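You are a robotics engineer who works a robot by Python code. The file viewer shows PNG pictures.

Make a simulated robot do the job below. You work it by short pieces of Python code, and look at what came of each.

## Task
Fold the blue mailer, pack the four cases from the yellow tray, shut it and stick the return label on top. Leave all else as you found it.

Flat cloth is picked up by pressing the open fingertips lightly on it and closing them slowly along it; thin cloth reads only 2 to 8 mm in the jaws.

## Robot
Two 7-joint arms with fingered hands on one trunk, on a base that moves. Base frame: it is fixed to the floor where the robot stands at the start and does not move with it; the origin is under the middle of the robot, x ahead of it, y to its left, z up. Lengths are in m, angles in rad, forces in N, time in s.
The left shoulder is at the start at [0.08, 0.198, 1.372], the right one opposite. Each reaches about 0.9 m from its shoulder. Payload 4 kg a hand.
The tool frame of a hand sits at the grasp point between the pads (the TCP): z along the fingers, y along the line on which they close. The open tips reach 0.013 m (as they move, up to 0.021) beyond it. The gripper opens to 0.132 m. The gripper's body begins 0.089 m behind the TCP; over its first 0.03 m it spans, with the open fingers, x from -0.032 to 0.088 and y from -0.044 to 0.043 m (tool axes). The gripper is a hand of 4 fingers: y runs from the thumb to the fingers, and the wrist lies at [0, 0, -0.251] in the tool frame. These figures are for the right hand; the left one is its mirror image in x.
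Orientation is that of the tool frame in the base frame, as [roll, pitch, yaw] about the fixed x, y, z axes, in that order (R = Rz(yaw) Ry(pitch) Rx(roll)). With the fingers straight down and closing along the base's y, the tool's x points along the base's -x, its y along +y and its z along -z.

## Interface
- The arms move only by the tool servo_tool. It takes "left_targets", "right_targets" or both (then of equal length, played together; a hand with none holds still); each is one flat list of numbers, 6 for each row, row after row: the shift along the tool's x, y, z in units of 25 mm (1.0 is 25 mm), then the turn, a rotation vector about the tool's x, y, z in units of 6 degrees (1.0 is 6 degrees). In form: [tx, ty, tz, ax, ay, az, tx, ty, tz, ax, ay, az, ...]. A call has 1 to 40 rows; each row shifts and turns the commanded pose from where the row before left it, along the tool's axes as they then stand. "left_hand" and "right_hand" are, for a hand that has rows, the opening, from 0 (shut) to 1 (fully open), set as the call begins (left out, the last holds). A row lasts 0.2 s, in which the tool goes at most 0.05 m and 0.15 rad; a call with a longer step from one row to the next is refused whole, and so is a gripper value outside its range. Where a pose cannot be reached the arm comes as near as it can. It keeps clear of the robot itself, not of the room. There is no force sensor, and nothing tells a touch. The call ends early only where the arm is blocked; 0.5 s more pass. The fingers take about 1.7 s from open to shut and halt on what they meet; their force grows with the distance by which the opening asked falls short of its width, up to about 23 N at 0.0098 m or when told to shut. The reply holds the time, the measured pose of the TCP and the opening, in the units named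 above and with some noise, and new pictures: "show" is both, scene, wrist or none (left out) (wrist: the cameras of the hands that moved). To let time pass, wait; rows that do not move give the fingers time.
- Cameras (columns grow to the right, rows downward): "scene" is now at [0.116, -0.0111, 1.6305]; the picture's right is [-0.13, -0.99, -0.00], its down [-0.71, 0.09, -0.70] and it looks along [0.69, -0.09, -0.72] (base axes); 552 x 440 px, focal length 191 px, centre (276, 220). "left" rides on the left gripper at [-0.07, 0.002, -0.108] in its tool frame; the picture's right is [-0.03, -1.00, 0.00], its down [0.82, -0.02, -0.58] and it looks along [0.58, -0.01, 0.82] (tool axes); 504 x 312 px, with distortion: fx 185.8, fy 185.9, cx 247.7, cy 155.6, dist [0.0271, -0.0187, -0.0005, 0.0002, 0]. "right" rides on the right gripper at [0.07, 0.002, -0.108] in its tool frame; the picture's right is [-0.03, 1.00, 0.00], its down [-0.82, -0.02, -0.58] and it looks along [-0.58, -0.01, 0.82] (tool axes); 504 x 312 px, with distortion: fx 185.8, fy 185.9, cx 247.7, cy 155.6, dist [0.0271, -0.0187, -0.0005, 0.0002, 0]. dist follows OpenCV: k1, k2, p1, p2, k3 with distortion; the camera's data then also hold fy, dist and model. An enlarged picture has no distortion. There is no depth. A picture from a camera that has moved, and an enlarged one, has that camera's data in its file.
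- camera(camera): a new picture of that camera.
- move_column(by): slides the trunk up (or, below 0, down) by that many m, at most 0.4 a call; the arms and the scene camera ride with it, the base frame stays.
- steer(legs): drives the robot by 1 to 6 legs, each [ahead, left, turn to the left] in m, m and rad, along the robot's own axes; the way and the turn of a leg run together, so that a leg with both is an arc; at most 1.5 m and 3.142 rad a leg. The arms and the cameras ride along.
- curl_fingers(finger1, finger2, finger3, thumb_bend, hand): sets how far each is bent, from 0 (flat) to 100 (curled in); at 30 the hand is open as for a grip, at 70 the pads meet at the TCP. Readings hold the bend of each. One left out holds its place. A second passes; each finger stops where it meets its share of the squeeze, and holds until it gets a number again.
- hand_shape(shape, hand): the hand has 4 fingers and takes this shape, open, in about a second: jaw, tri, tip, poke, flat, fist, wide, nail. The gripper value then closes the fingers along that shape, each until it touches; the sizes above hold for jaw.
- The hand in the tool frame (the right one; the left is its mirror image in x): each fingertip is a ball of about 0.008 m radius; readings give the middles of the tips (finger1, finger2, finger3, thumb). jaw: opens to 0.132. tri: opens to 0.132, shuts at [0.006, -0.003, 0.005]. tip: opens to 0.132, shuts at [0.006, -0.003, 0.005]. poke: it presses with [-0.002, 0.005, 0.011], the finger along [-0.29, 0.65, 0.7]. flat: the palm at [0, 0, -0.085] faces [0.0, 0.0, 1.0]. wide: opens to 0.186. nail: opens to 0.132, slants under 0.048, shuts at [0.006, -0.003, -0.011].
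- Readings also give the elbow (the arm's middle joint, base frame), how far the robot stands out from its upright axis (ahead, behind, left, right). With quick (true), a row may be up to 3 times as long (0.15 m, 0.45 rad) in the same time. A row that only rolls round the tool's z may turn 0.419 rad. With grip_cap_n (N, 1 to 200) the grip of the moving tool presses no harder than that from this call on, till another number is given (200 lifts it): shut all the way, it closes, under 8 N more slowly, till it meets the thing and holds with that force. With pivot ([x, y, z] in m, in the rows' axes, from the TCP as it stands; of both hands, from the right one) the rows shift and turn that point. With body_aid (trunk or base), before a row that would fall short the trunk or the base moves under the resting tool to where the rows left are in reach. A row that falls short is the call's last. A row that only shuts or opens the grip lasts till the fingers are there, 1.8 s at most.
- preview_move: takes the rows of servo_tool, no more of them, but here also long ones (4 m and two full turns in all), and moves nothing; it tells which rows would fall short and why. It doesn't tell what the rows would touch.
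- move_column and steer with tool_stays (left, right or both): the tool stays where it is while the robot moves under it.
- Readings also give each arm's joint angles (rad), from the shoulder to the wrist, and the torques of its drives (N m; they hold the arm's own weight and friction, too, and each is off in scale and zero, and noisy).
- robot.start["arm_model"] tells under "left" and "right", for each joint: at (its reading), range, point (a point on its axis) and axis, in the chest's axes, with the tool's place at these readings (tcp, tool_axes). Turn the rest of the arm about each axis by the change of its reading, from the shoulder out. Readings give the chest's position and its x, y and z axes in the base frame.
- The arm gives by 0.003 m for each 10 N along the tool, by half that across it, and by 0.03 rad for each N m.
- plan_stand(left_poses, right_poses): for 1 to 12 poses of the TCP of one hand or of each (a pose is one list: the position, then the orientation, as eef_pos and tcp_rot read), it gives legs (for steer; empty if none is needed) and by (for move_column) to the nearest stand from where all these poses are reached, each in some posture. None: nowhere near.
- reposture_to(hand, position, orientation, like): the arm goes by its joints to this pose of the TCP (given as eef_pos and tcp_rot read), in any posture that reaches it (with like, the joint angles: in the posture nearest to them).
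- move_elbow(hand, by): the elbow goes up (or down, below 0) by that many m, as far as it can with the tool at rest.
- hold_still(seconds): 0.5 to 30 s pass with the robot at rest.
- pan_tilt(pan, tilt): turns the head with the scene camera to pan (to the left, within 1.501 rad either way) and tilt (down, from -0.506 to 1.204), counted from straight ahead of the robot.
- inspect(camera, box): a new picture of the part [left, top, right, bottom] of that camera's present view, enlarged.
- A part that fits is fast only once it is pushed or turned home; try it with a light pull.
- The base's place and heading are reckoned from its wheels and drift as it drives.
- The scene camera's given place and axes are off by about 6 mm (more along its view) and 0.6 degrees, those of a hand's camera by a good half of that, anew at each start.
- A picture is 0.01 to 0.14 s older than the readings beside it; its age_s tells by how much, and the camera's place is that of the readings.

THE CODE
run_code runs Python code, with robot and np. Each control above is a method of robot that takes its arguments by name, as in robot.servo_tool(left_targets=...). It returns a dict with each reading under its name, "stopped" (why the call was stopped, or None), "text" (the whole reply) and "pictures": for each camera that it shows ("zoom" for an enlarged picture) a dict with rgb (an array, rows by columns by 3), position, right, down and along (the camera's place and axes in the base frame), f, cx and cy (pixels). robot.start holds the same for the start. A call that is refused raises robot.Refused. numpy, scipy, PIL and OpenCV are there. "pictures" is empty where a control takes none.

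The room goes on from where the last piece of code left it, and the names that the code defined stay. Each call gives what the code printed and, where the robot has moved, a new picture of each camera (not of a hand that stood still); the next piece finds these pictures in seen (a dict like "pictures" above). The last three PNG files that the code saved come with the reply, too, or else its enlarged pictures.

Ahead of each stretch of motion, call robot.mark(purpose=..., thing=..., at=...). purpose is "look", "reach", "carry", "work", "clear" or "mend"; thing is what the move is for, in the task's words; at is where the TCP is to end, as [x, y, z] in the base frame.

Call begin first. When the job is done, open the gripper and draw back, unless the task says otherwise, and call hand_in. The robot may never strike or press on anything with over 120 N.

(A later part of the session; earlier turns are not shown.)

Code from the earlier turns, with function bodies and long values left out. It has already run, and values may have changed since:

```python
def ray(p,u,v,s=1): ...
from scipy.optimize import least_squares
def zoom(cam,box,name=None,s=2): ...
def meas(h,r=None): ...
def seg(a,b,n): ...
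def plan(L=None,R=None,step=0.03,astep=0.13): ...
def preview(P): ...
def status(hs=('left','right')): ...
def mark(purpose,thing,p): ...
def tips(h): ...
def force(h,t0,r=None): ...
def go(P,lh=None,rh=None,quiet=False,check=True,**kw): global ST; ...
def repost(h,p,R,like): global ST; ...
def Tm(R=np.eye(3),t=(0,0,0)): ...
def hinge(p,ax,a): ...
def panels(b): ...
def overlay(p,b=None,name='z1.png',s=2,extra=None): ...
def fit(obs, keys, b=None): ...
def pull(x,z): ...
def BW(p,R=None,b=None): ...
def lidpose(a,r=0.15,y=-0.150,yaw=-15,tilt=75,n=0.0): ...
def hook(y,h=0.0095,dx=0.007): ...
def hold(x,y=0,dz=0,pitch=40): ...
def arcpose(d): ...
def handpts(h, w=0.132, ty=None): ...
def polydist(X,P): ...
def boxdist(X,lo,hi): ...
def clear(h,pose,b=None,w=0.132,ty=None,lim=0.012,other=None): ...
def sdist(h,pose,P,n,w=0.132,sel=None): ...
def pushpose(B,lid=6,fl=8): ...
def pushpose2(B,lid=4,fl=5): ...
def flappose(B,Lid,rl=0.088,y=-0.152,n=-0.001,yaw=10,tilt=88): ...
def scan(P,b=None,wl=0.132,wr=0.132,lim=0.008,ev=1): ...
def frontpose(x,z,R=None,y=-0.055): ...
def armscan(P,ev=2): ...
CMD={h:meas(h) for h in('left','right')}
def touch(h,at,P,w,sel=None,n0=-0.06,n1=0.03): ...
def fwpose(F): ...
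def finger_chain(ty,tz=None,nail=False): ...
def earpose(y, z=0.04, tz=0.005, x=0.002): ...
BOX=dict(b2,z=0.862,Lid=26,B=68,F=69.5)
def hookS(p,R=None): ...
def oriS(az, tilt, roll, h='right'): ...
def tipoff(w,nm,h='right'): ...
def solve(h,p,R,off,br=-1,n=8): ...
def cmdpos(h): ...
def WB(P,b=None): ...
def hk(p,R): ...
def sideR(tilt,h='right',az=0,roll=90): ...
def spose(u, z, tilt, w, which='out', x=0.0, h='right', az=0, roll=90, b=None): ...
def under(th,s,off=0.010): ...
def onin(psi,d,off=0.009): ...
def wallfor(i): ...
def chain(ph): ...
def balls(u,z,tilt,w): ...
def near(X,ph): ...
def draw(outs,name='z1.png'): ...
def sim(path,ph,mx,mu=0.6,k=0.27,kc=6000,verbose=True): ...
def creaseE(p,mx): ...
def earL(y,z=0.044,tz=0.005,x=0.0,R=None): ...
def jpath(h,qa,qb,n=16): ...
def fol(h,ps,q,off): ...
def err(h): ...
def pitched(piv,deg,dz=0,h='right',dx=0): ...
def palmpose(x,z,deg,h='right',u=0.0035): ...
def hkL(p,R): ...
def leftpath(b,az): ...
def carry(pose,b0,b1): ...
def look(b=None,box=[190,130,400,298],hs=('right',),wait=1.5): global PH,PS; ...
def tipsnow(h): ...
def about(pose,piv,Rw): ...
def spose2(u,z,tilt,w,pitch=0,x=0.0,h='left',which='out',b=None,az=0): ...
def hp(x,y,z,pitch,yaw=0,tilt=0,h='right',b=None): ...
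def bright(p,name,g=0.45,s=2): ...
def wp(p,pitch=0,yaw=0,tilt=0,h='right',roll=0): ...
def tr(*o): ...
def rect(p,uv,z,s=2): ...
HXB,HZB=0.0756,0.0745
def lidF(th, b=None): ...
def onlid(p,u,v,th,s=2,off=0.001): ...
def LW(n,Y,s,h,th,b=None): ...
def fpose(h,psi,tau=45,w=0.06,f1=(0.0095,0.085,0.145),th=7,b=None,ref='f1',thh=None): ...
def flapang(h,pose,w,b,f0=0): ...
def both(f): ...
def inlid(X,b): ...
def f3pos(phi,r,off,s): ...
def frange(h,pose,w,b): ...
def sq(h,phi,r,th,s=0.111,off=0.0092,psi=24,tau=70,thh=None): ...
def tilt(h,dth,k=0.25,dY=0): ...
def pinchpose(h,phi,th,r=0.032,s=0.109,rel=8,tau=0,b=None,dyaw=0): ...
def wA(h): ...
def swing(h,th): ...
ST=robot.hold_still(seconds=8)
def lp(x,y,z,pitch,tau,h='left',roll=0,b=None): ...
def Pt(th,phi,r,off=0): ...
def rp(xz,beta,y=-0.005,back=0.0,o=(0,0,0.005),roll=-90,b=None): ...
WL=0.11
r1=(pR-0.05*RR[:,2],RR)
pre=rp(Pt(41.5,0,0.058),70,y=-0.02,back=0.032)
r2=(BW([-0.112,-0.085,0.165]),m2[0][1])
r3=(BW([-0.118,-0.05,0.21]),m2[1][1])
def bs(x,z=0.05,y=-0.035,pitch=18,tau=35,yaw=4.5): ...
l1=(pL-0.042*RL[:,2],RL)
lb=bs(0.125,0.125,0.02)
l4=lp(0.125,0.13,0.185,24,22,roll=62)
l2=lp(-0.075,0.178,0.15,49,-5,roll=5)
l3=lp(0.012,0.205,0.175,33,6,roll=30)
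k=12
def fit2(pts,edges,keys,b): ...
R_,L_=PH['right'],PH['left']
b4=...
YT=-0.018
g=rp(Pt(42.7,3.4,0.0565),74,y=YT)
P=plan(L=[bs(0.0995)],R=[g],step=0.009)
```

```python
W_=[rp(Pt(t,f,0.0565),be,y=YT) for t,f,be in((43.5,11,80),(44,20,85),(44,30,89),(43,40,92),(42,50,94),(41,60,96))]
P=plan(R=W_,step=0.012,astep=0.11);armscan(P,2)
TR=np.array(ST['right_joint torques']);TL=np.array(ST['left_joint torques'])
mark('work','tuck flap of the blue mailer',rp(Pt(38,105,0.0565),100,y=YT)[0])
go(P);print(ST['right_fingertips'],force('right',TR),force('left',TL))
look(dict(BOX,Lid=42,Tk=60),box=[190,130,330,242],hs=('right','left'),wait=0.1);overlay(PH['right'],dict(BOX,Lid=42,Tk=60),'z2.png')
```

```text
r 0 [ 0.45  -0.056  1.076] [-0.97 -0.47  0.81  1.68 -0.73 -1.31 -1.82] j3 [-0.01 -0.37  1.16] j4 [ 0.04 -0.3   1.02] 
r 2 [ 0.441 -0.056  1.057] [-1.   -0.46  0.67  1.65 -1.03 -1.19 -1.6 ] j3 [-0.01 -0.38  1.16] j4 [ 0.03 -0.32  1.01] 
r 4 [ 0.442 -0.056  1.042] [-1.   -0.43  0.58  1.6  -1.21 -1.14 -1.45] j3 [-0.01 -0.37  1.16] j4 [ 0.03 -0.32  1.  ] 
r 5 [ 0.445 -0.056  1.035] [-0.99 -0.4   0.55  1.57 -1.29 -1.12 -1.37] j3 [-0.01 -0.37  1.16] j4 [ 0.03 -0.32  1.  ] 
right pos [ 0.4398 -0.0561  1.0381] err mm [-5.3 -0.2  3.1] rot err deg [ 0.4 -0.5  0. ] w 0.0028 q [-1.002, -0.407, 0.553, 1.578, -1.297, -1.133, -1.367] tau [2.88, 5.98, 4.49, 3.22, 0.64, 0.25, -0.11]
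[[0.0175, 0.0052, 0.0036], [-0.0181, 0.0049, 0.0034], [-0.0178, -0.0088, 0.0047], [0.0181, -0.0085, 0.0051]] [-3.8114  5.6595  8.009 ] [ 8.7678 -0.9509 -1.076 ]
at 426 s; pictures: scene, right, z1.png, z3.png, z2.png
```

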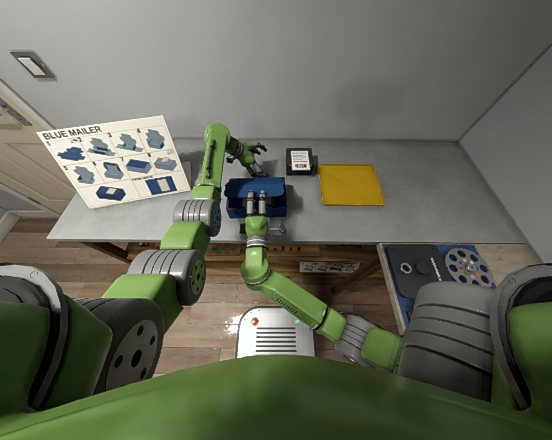

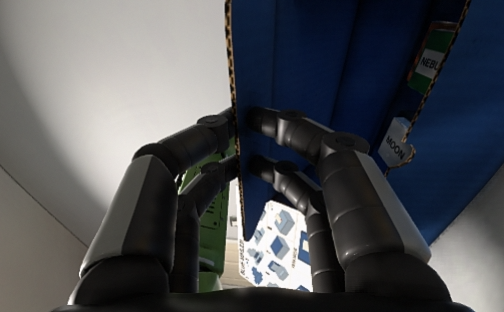

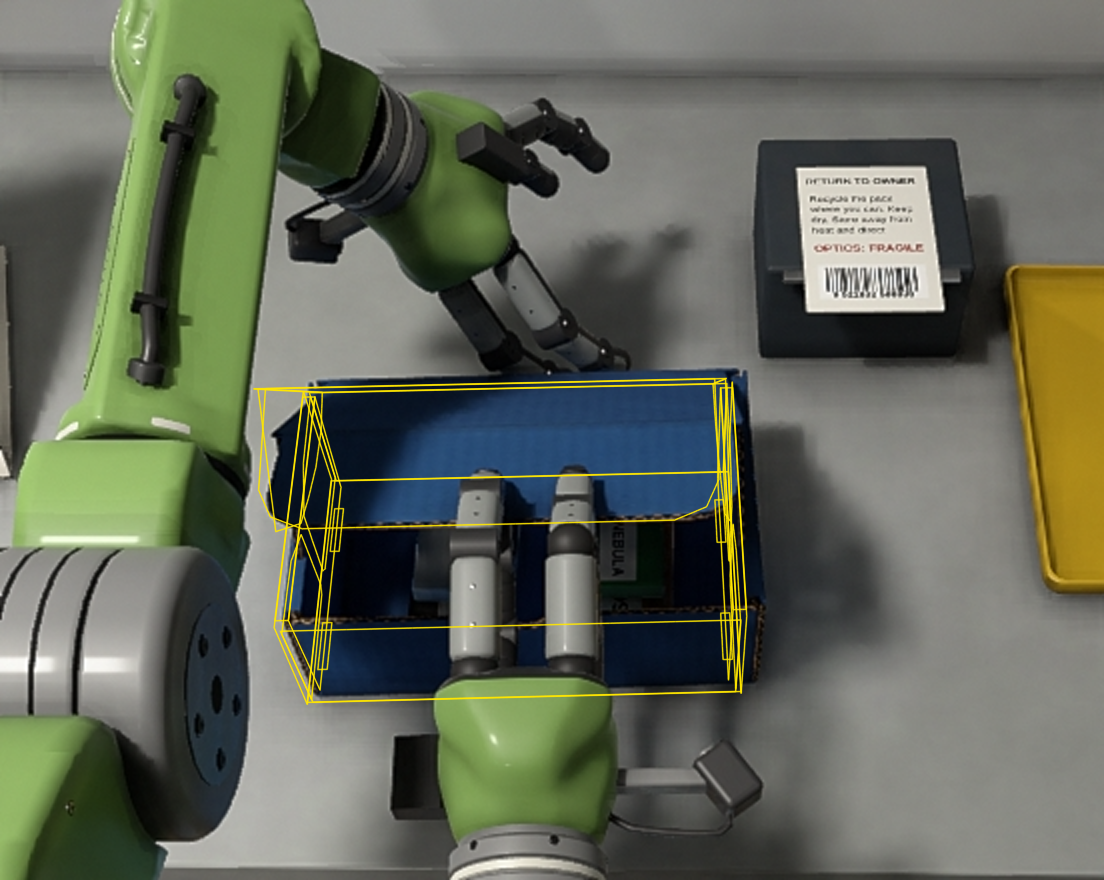

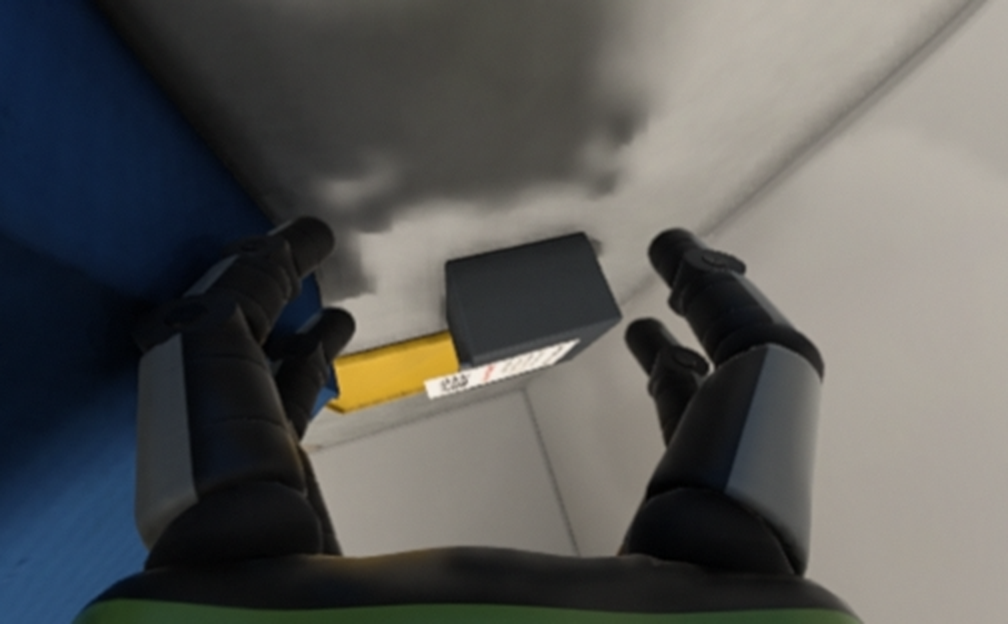

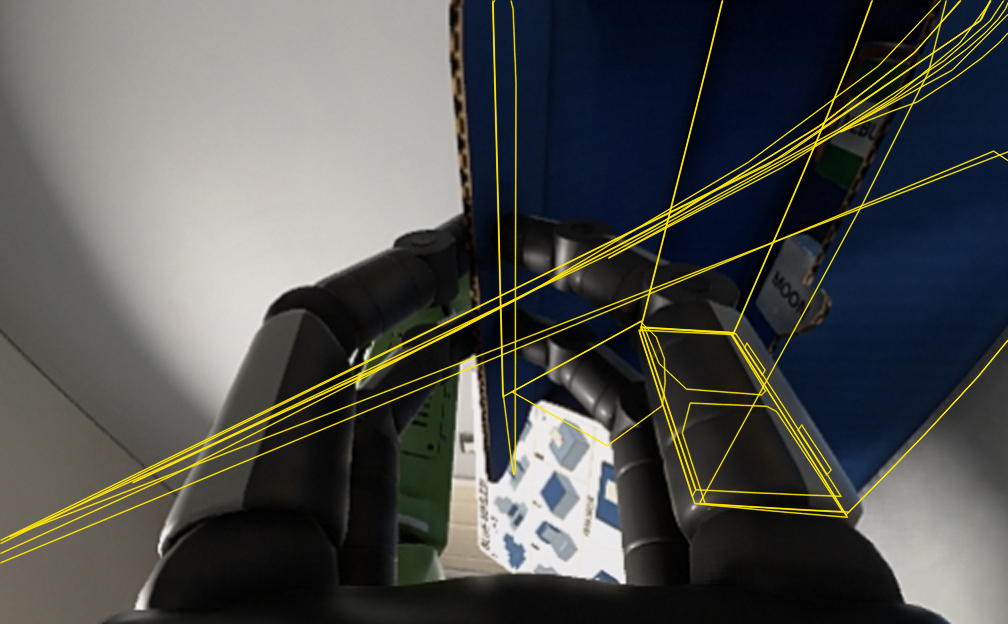

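```python
R_,L_=PH['right'],PH['left']
b4=fit2([(PS,'F',3,310,695),(PS,'Lid',2,272,432),(PS,'F',2,290,622)],[(PS,'Tk',3,4,400,523),(PS,'Tk',3,4,640,514),(R_,'Tk',3,4,457,50),(R_,'Tk',3,4,476,330),(R_,'Lid',1,2,549,100),(R_,'Lid',1,2,546,200),(R_,'F',1,2,925,30),(R_,'F',1,2,840,215),(PS,'B',1,2,400,379),(PS,'B',1,2,680,373),(PS,'oR',1,2,763,590)],['x','y','yaw','Lid','Tk'],dict(BOX,Lid=50,Tk=25))
def intuck(X,b):
    t=np.radians(b['Lid']+b['B']-90);a=t+np.radians(b['Tk']);X=WB(X,b);C=np.array([HXB-0.1455*np.sin(t),HZB+0.1455*np.cos(t)]);d=X[:,[0,2]]-C
    return np.c_[d@[-np.sin(a),np.cos(a)],d@[np.cos(a),np.sin(a)]]
print(intuck(tips('right'),b4).round(4));print(clear('left',meas('left'),b4,w=WL,lim=0.02),ST['left_fingertips'],err('left'))
```

```text
{'x': 0.5328, 'y': -0.0393, 'yaw': 1.8903, 'Lid': 52.6977, 'Tk': 21.6775} res [ 4.9  2.1  3.5 -0.4 -2.7 -1.3 -0.1  1.3  0.3 -1.1 -1.7  1.4  1.1  1.9  2.7  1.3  1.5 -0.7  0.5 -4.9]
[[ 0.0507 -0.0083]
 [ 0.0507 -0.0078]
 [ 0.0549  0.0053]
 [ 0.0547  0.0049]]
{'B': ('f22', -2), 'Lid': ('f22', -2)} [[-0.0176, 0.0594, 0.0058], [0.0178, 0.0591, 0.0061], [0.0177, -0.0624, 0.0054], [-0.0183, -0.063, 0.0052]] [ 1.4678 -0.9679  3.0366]
at 426 s; pictures: none, as the robot has not moved
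```

```python
BOX.update(x=0.532,y=-0.0395,yaw=1.7,Lid=52.7,Tk=22)
YT=float(WB(CMD['right'][0])[1]);print(YT,WB(tips('right')).mean(0),Pt(51.7,22,0.053),WB(CMD['right'][0]+0.005*CMD['right'][1][:,2]))
def offp(ps,k): return ps[0]+np.array([0.0053,0,-0.0031])*k,ps[1]
W_=[offp(rp(Pt(t,f,0.053),be,y=YT),k) for t,f,be,k in((49,33,96,1),(46.5,44,96,0.9),(44,54,96,0.8),(42.5,63,97,0.7),(41,72,98,0.6))]
P=plan(R=W_,step=0.008,astep=0.11)
go(P,rh=0,grip_cap_n=20);print(ST['right_fingertips'],force('right',TR),force('left',TL))
look(dict(BOX,Lid=42,Tk=72),box=[190,130,330,242],hs=('right',),wait=0.1)
```

```text
-0.013732904827193821 [-0.0886 -0.0138  0.1784] [-0.0895  0.1796] [-0.0823 -0.0138  0.1735]
right pos [ 0.4586 -0.0549  1.0272] err mm [-3.5  0.5  4.2] rot err deg [ 0.1 -0.6  0.2] w 0.0029 q [-0.951, -0.347, 0.501, 1.511, -1.405, -1.061, -1.283] tau [0.88, 7.71, 6.21, 4.7, 0.14, 0.54, -0.21]
[[0.0186, 0.0062, 0.0039], [-0.0183, 0.0076, 0.0043], [-0.018, -0.0061, 0.0041], [0.0184, -0.0052, 0.0049]] [-0.5863  3.8949  5.1301] [ 7.7036 -0.7436  1.1845]
at 427 s; pictures: scene, right, z1.png, z2.png
```

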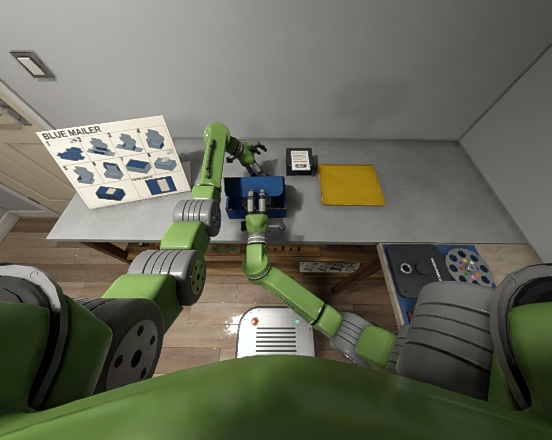

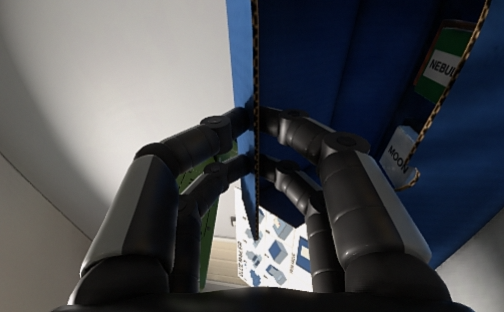

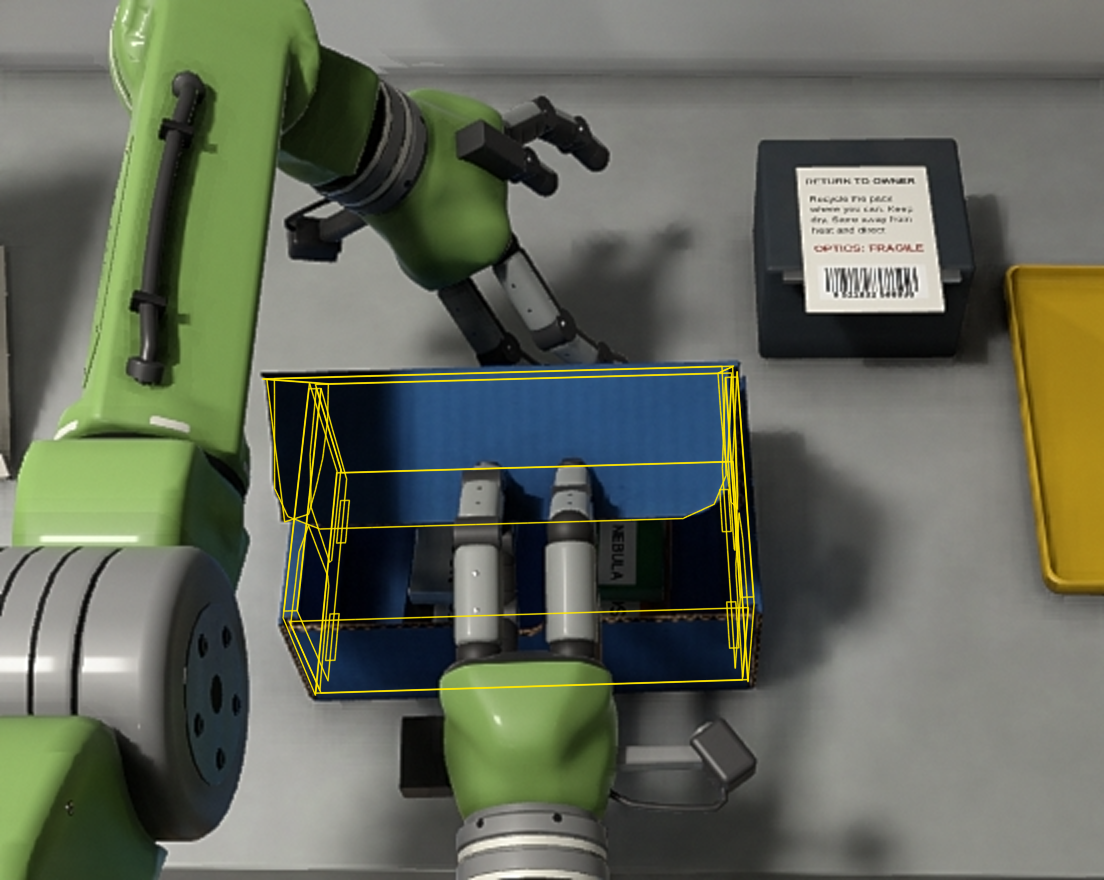

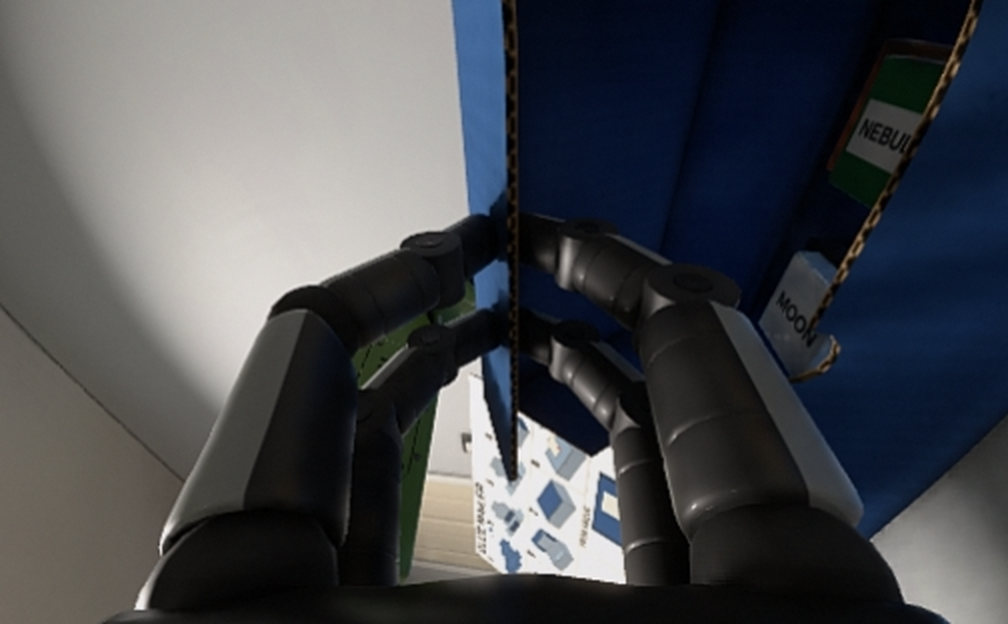

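```python
BOX.update(x=0.530,y=-0.0395,yaw=1.7,Lid=41,Tk=72)
L_=((40.5,80,101),(40,88,104),(39.5,96,106),(39,103,108),(39,110,109))
W_=[offp(rp(Pt(t,f,0.053),be,y=YT),0.6) for t,f,be in L_]
for (t,f,be),ps in zip(L_,W_): print(f,clear('right',ps,dict(BOX,Lid=t+1,Tk=f),w=0.008,lim=0.02),(ps[0]-0.251*ps[1][:,2]).round(3))
P=plan(R=W_,step=0.008,astep=0.11);armscan(P,2);preview(P)
```

```text
80 {'Tk': ('thtip', 0)} [ 0.218 -0.063  0.97 ]
88 {'F': ('f10', 17), 'Tk': ('f3tip', -1)} [ 0.226 -0.062  0.952]
96 {'F': ('f10', 8), 'Tk': ('f3tip', -2)} [ 0.234 -0.062  0.939]
103 {'F': ('f10', 1), 'Tk': ('f3tip', -2)} [ 0.242 -0.062  0.927]
110 {'F': ('f10', -3), 'Tk': ('f3tip', -3)} [ 0.248 -0.062  0.919]
r 0 [ 0.464 -0.055  1.017] [-0.92 -0.31  0.45  1.46 -1.5  -1.05 -1.18] j3 [-0.   -0.35  1.16] j4 [ 0.03 -0.31  0.99] 
r 2 [ 0.475 -0.055  1.008] [-0.89 -0.22  0.36  1.38 -1.68 -1.06 -0.99] j3 [ 0.   -0.34  1.15] j4 [ 0.04 -0.3   0.99] 
r 4 [ 0.486 -0.055  1.001] [-0.85 -0.15  0.31  1.3  -1.8  -1.08 -0.86] j3 [ 0.01 -0.33  1.15] j4 [ 0.05 -0.29  0.99] 
5 rows: every row is in reach
right fingertips at the last pose, as now bent (base frame): [[0.792, -0.14, 0.996], [0.786, -0.104, 0.995], [0.782, -0.105, 1.007], [0.788, -0.14, 1.008]]
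at 427 s; pictures: scene
```

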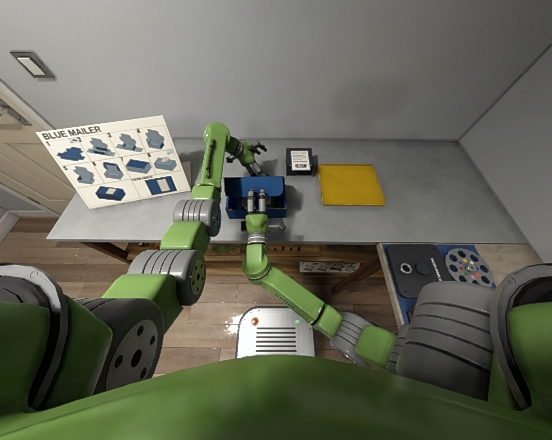

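```python
L_=((40.5,80,100),(39.5,88,102),(39,95,103),(38.5,101,103),(38,107,103))
W_=[offp(rp(Pt(t,f,0.053),be,y=YT),0.6) for t,f,be in L_]
print(clear('right',W_[-1],dict(BOX,Lid=39,Tk=107),w=0.008,lim=0.02))
go(plan(R=W_,step=0.008,astep=0.11),rh=0,grip_cap_n=10);print(ST['right_fingertips'],force('right',TR),force('left',TL))
look(dict(BOX,Lid=39,Tk=107),box=[190,130,330,242],hs=('right',),wait=0.1)
```

```text
{'F': ('f10', 5), 'Tk': ('thtip', -3)}
right pos [ 0.4806 -0.0541  1.0098] err mm [-3.7  0.6  5. ] rot err deg [ 0.2 -1.1  0.4] w 0.003 q [-0.88, -0.229, 0.387, 1.388, -1.646, -1.023, -1.047] tau [1.63, 6.05, 4.59, 3.66, 0.65, 0.76, -0.24]
[[0.0183, 0.0081, 0.0061], [-0.0174, 0.0104, 0.0058], [-0.0179, -0.0083, 0.0028], [0.0173, -0.0062, 0.0033]] [0.8705 5.4132 7.3573] [ 7.2801 -0.5514  1.0395]
at 429 s; pictures: scene, right, z1.png, z2.png
```

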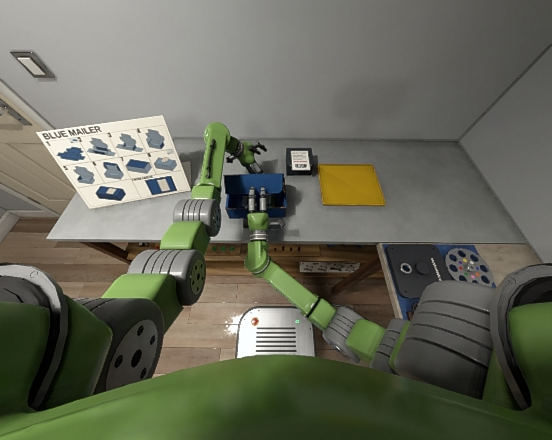

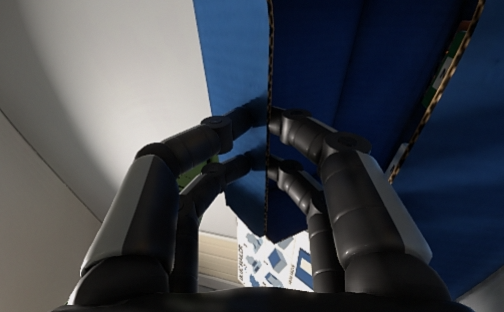

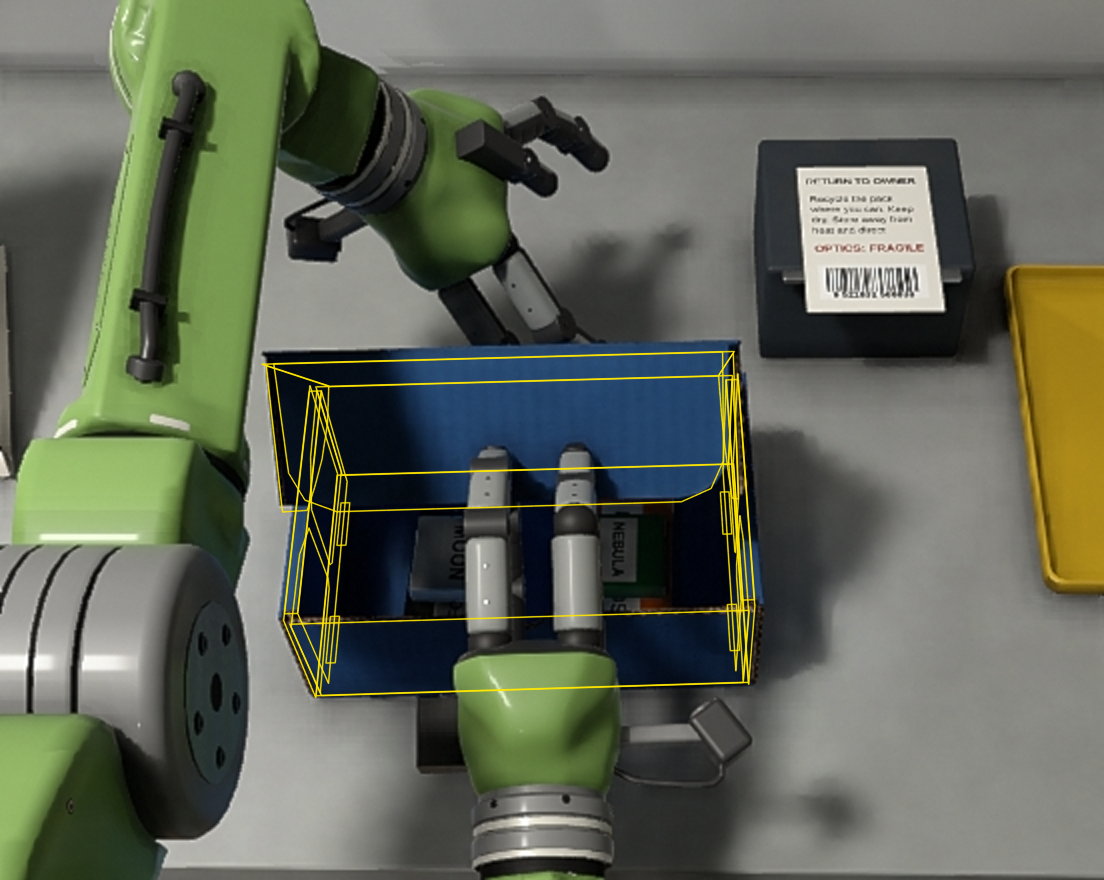

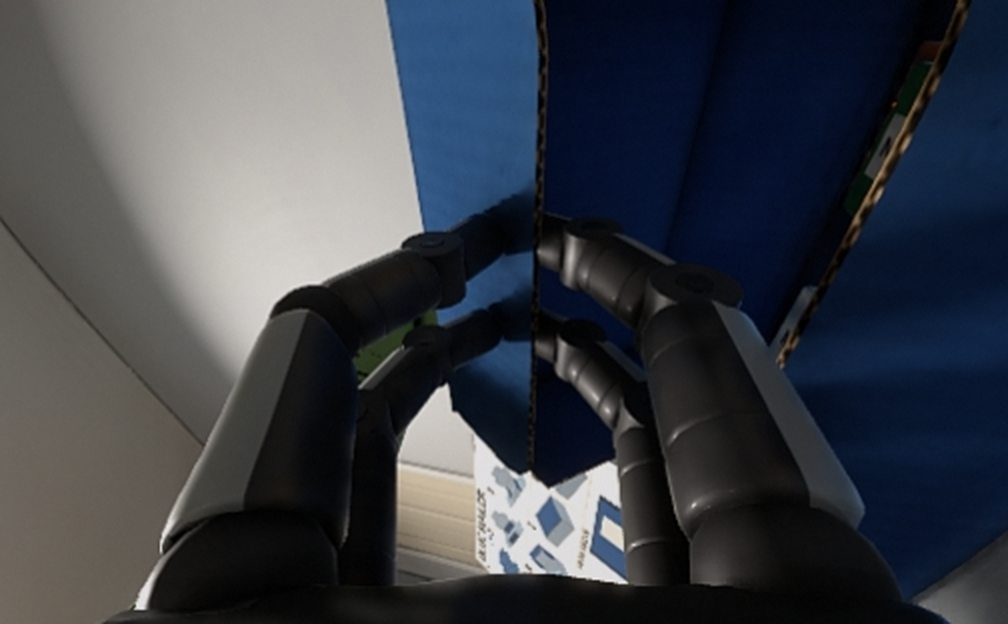

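```python
ST=robot.hold_still(seconds=9)
R_=PH['right']
b4=fit2([(PS,'F',3,316,696),(PS,'Lid',2,264,354),(PS,'Lid',1,739,343),(PS,'F',2,284,618),(R_,'Lid',2,452,410),(R_,'fL',5,549,487)],[(PS,'Tk',3,4,400,508),(PS,'Tk',3,4,640,501),(R_,'Tk',3,4,542,50),(R_,'Tk',3,4,534,400),(R_,'Lid',1,2,395,60),(R_,'Lid',1,2,418,210),(R_,'F',1,2,952,30),(R_,'F',1,2,850,245),(PS,'oR',1,2,761,590)],['x','y','yaw','Lid','Tk','fL'],dict(BOX,Lid=37,Tk=103))
print(intuck(tips('right'),b4).round(4));print(clear('left',meas('left'),b4,w=WL,lim=0.02),ST['left_fingertips'],err('left'),err('right'))
```

```text
{'x': 0.5305, 'y': -0.0406, 'yaw': 1.026, 'Lid': 38.2106, 'Tk': 106.1615, 'fL': 89.1388} res [ 2.4  1.9  1.9  0.1 -1.  -0.3 -1.1 -2.1 -0.9  2.6 -1.3  1.3  0.7 -0.2 -0.9 -2.   1.  -0.   1.6  0.5 -0.3  1.2 -0.8 -1.3 -1.2 -0.3 -3.5]
[[ 0.056  -0.0071]
 [ 0.0574 -0.0073]
 [ 0.0473  0.0071]
 [ 0.0475  0.0061]]
{'B': ('f21', 1), 'Lid': ('f21', 1)} [[-0.0179, 0.0629, 0.0052], [0.0179, 0.0633, 0.0056], [0.0177, -0.0624, 0.0054], [-0.0183, -0.063, 0.0052]] [ 2.5024 -0.828   2.5366] [-1.9723  1.3074  4.8442]
at 438 s; pictures: scene
```

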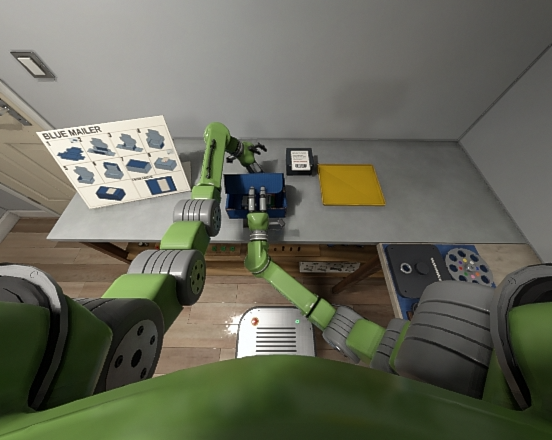

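```python
BOX.update(x=0.5305,y=-0.0402,yaw=1.2,Lid=38,Tk=106,fL=88,fR=88)
YT=float(WB(CMD['right'][0])[1])
W_=[offp(rp(Pt(t,f,0.052),be,y=YT),k) for t,f,be,k in((39,98,102,0.55),(41.5,89,100,0.5),(44,80,97,0.4),(46,70,94,0.3),(48,61,90,0.2))]
for ps in W_: print(clear('right',ps,BOX,w=0.008,lim=0.02).get('F'))
WT=0.042
go(plan(R=W_,step=0.009,astep=0.11),quiet=True)
mark('clear','tuck flap of the blue mailer',CMD['right'][0])
go({'right':[CMD['right']]},rh=WT/0.186,grip_cap_n=200,check=False)
look(dict(BOX,Lid=43,Tk=58),box=[190,130,330,242],hs=('right',),wait=1.5)
```

```text
('f10', 12)
('f11', 20)
None
None
None
right pos [ 0.445  -0.055   1.0171] err mm [-0.2  0.5  0.8] rot err deg [ 0.3 -0.   0.1] w 0.0425 q [-0.998, -0.415, 0.585, 1.569, -1.147, -1.147, -1.457] tau [-0.47, 8.07, 7.01, 7.0, -0.73, -0.17, -0.11]
at 442 s; pictures: scene, right, z1.png, z2.png
```

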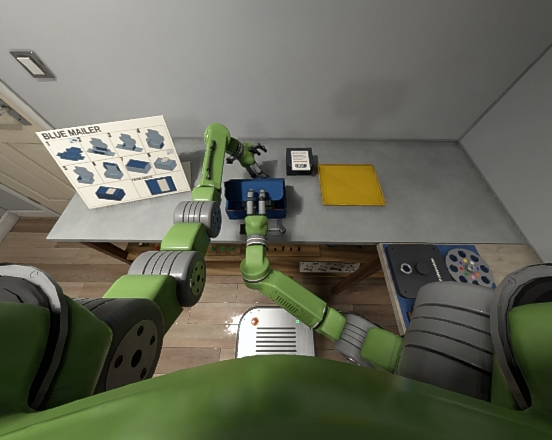

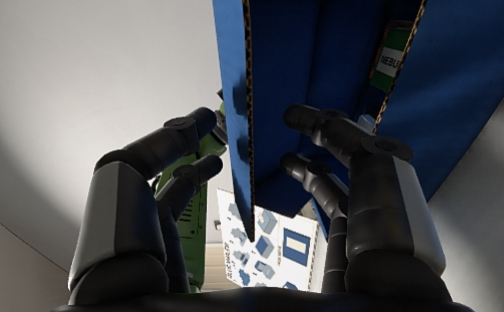

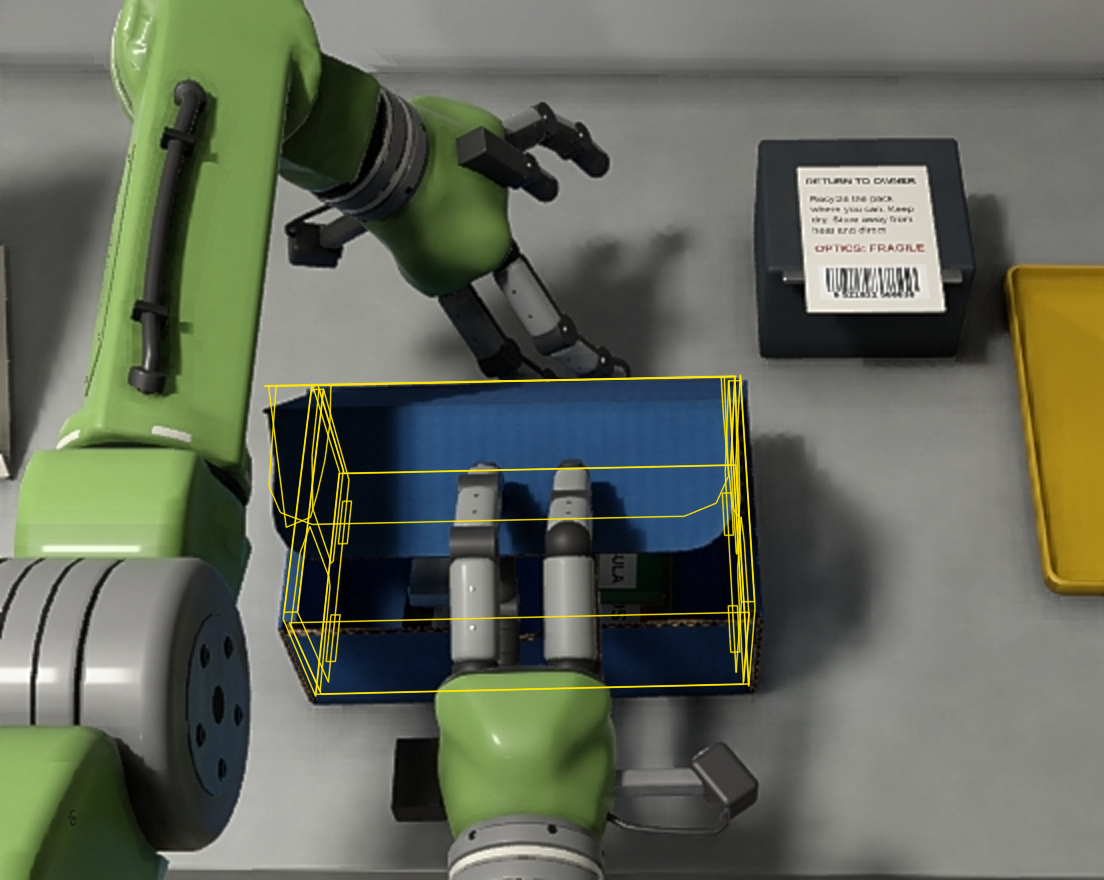

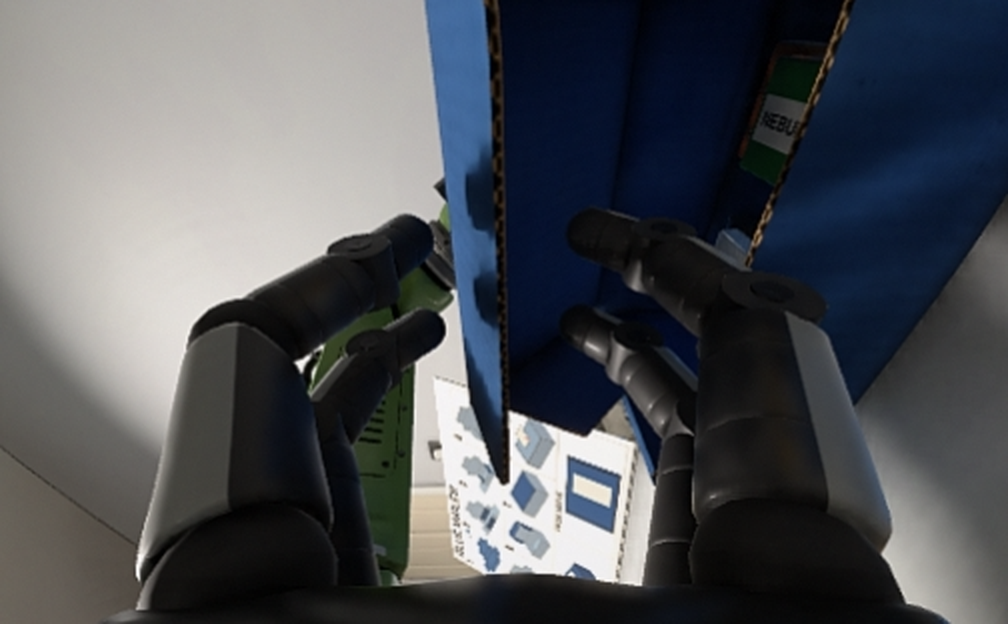

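```python
b=dict(BOX);b.update(x=0.527,Lid=47.5,Tk=59)
look(b,[190,130,330,242],('left','right'))
status()
```

```text
left pos [ 0.6848 -0.0608  0.9365] err mm [ 1.5 -0.9  1.1] rot err deg [-0.3  0.1 -0.2] w 0.1099 q [0.0, 0.696, 0.298, 0.719, 1.084, -1.639, -2.663] tau [-0.6, 19.28, 12.85, 7.11, 0.62, 0.47, 0.09]
right pos [ 0.445  -0.055   1.0171] err mm [-0.2  0.5  0.8] rot err deg [ 0.3 -0.   0.1] w 0.0425 q [-0.998, -0.415, 0.585, 1.569, -1.147, -1.147, -1.457] tau [-0.47, 8.07, 7.01, 7.0, -0.73, -0.17, -0.11]
at 442 s; pictures: z1.png, z2.png, z3.png
```

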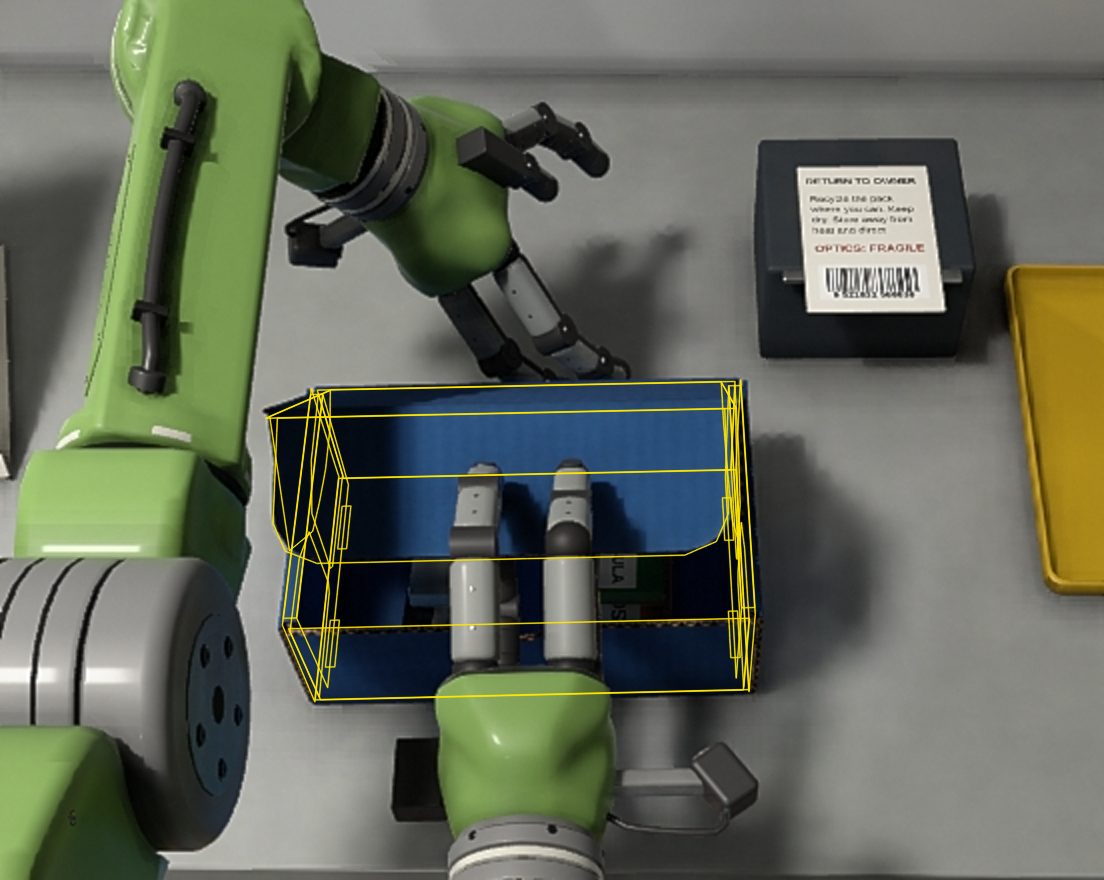

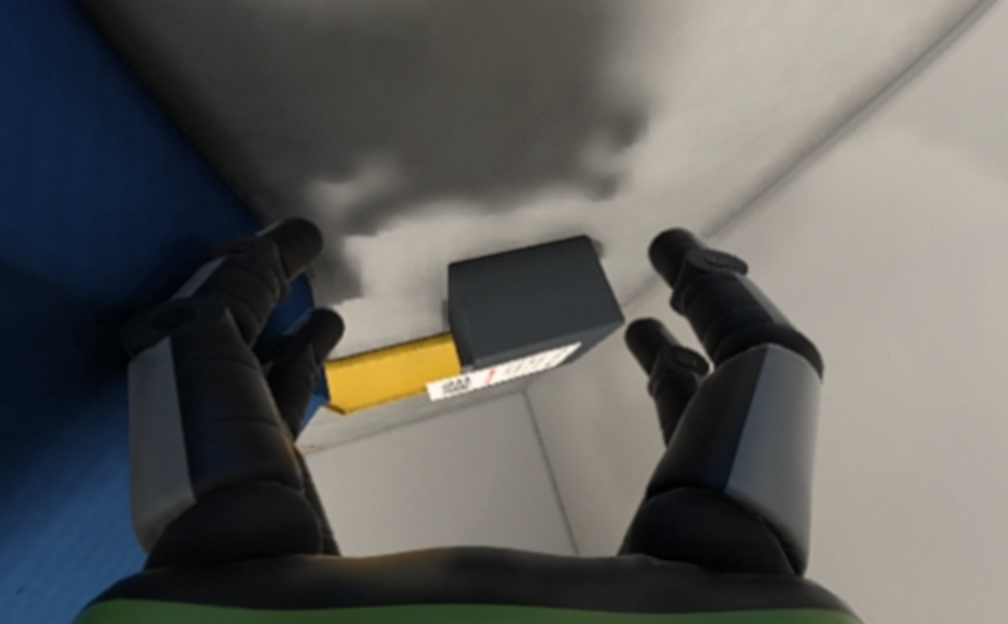

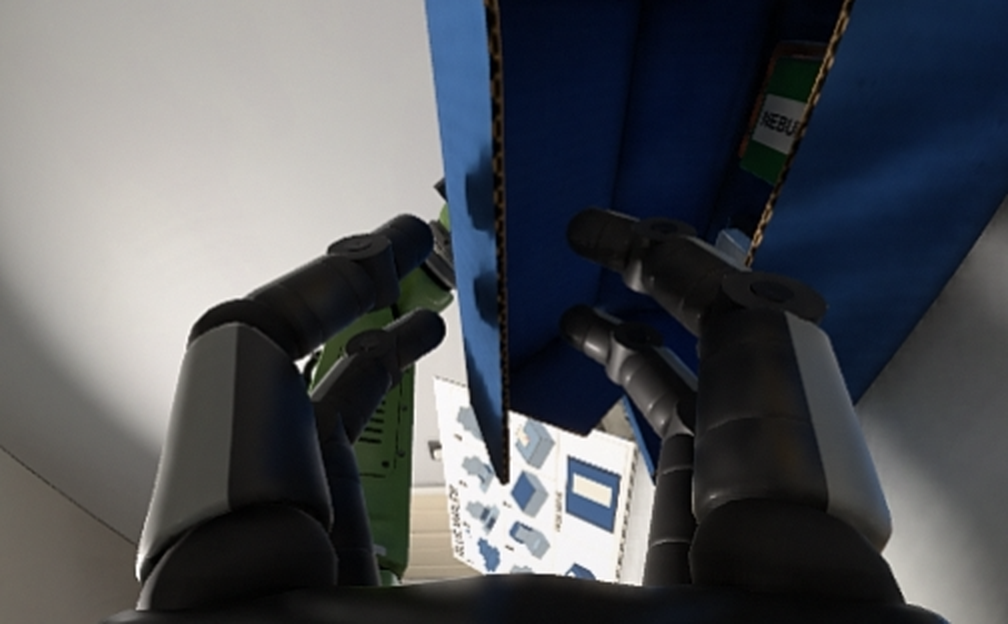

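```python
P=panels(BOX)
print({k:WB(P[k]).round(3).tolist() for k in ['F','Lid','Tk','fL']})
PR=PH['right']
zr=zoom('right',[190,0,450,260],'z2.png',2); overlay(zr,b,'z2.png')
zs=zoom('scene',[215,165,300,235],'z1.png',2); overlay(zs,b,'z1.png')
```

```text
{'F': [[-0.074, -0.113, 0.0], [-0.077, -0.113, 0.074], [-0.077, 0.113, 0.074], [-0.074, 0.113, 0.0]], 'Lid': [[0.076, -0.105, 0.074], [-0.012, -0.105, 0.19], [-0.012, 0.105, 0.19], [0.076, 0.105, 0.074]], 'Tk': [[-0.012, -0.1, 0.19], [-0.042, -0.1, 0.15], [-0.05, -0.094, 0.14], [-0.053, -0.08, 0.135], [-0.053, 0.08, 0.135], [-0.05, 0.094, 0.14], [-0.042, 0.1, 0.15], [-0.012, 0.1, 0.19]], 'fL': [[0.074, 0.105, 0.076], [0.054, 0.106, 0.069], [0.029, 0.106, 0.07], [0.005, 0.107, 0.077], [-0.015, 0.107, 0.086], [-0.046, 0.107, 0.127], [-0.007, 0.105, 0.184]]}
at 442 s; pictures: z2.png, z1.png
```

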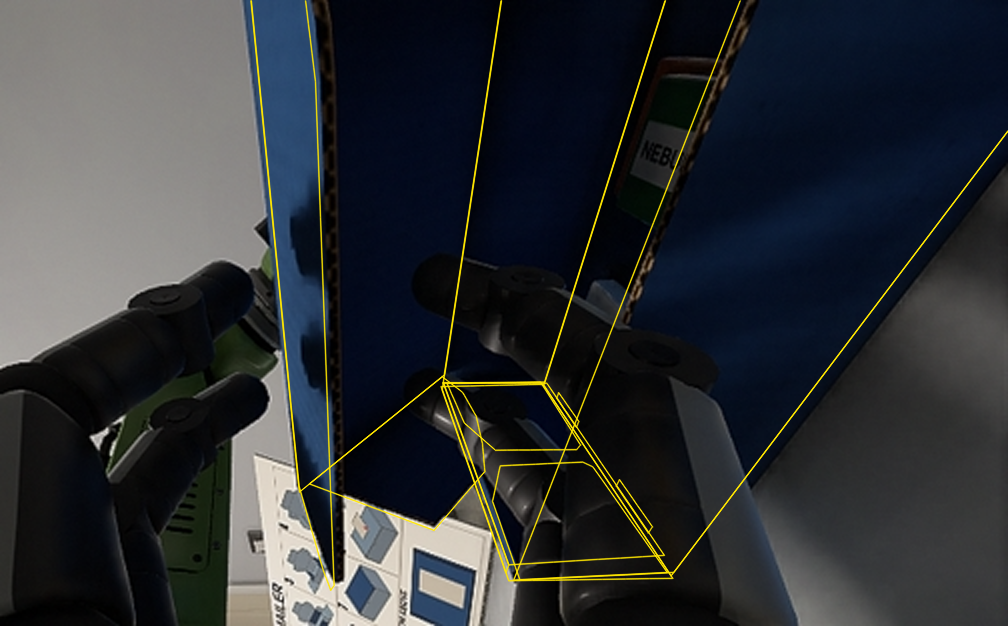

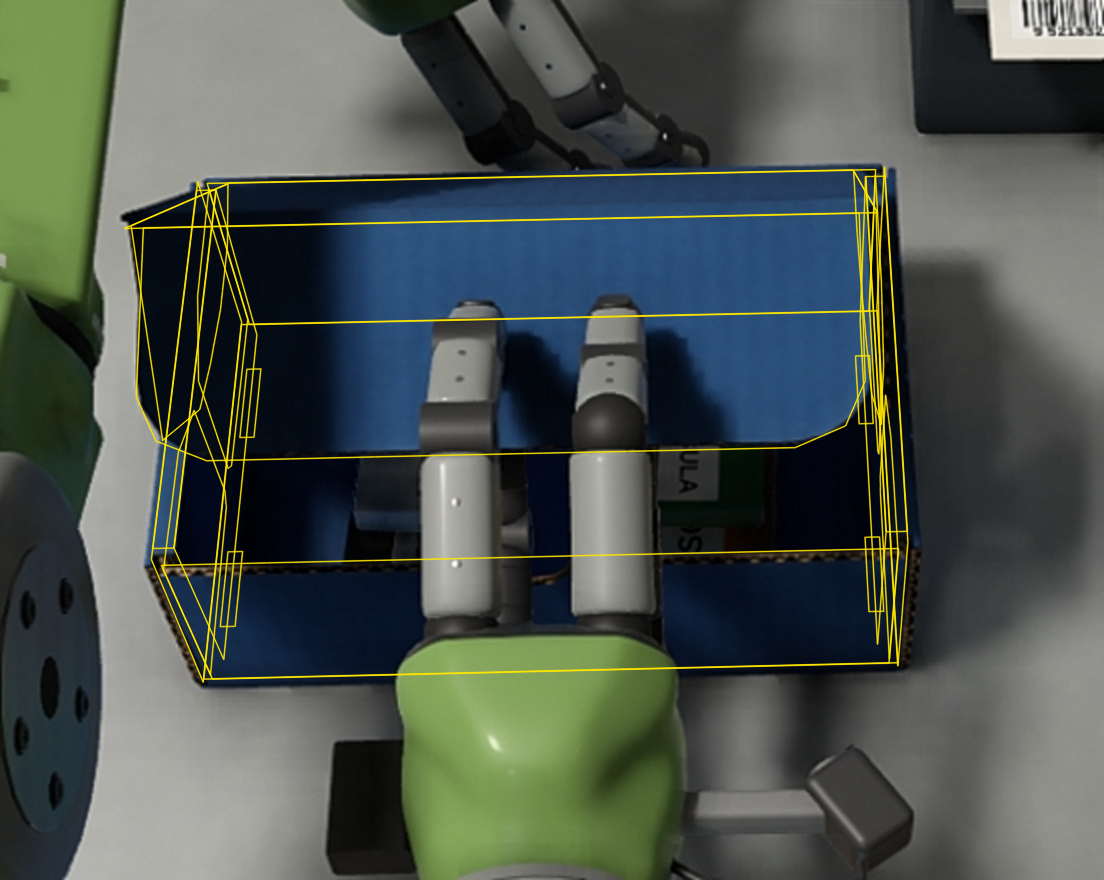

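```python
b1=fit2([(zs,'Lid',2,123,219),(zs,'Lid',1,884,208)],
 [(zs,'F',1,2,300,568),(zs,'F',1,2,800,555),(zs,'Tk',3,4,300,455),(zs,'Tk',3,4,750,444),(zs,'F',0,3,300,682),(zs,'F',0,3,850,667),
  (zr,'Tk',3,4,329,100),(zr,'Tk',3,4,339,500),(zr,'F',1,2,745,10),(zr,'F',1,2,630,310),(zr,'Lid',1,2,248,10),(zr,'Lid',1,2,278,280)],['x','y','yaw','Lid','Tk'],b)
print(WB(tips('left'),b1).round(4)); print(WB(tips('right'),b1).round(4))
print('tuck tip',Pt(b1['Lid']-1,b1['Tk'],0.069),'hinge',Pt(b1['Lid']-1,0,0))
for th,ph in [(46,60),(47,75),(50,92),(55,104),(61,108),(65,107),(69,104),(75,100),(80,97),(90,90)]:
    print(th,ph,'hinge',Pt(th,ph,0).round(4),'tip',Pt(th,ph,0.069).round(4),'ball',Pt(th,ph,0.05,0.0093).round(4))
```

```text
{'x': 0.5254, 'y': -0.0412, 'yaw': 1.1618, 'Lid': 46.3833, 'Tk': 63.8399} res [ 0.8 -0.8  0.4 -0.6  0.4 -0.5  0.6  0.1 -0.7 -1.1  0.5 -0.3  0.1  0.4  0.4  1.5  1.   1.9]
[[ 0.1028 -0.0154  0.0409]
 [ 0.0988 -0.0454  0.0615]
 [ 0.2177 -0.0358  0.0992]
 [ 0.2223 -0.0058  0.0798]]
[[-0.0759 -0.03    0.1268]
 [-0.0756  0.0056  0.1257]
 [-0.0757  0.0058  0.1842]
 [-0.0759 -0.0307  0.1847]]
tuck tip [-0.0931  0.154 ] hinge [-0.028   0.1767]
46 60 hinge [-0.0291  0.1756] tip [-0.0954  0.1566] ball [-0.0797  0.1707]
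47 75 hinge [-0.0308  0.1737] tip [-0.0893  0.1372] ball [-0.0781  0.1551]
50 92 hinge [-0.0359  0.168 ] tip [-0.0783  0.1137] ball [-0.074   0.1344]
55 104 hinge [-0.0436  0.158 ] tip [-0.0683  0.0935] ball [-0.0702  0.1146]
61 108 hinge [-0.0517  0.145 ] tip [-0.0648  0.0773] ball [-0.0703  0.0977]
65 107 hinge [-0.0563  0.136 ] tip [-0.0659  0.0677] ball [-0.0724  0.0878]
69 104 hinge [-0.0602  0.1266] tip [-0.0686  0.0582] ball [-0.0756  0.0781]
75 100 hinge [-0.0649  0.1122] tip [-0.071   0.0434] ball [-0.0786  0.0632]
80 97 hinge [-0.0677  0.0998] tip [-0.0713  0.0309] ball [-0.0796  0.0503]
90 90 hinge [-0.0699  0.0745] tip [-0.0699  0.0055] ball [-0.0792  0.0245]
at 442 s; pictures: none, as the robot has not moved
```

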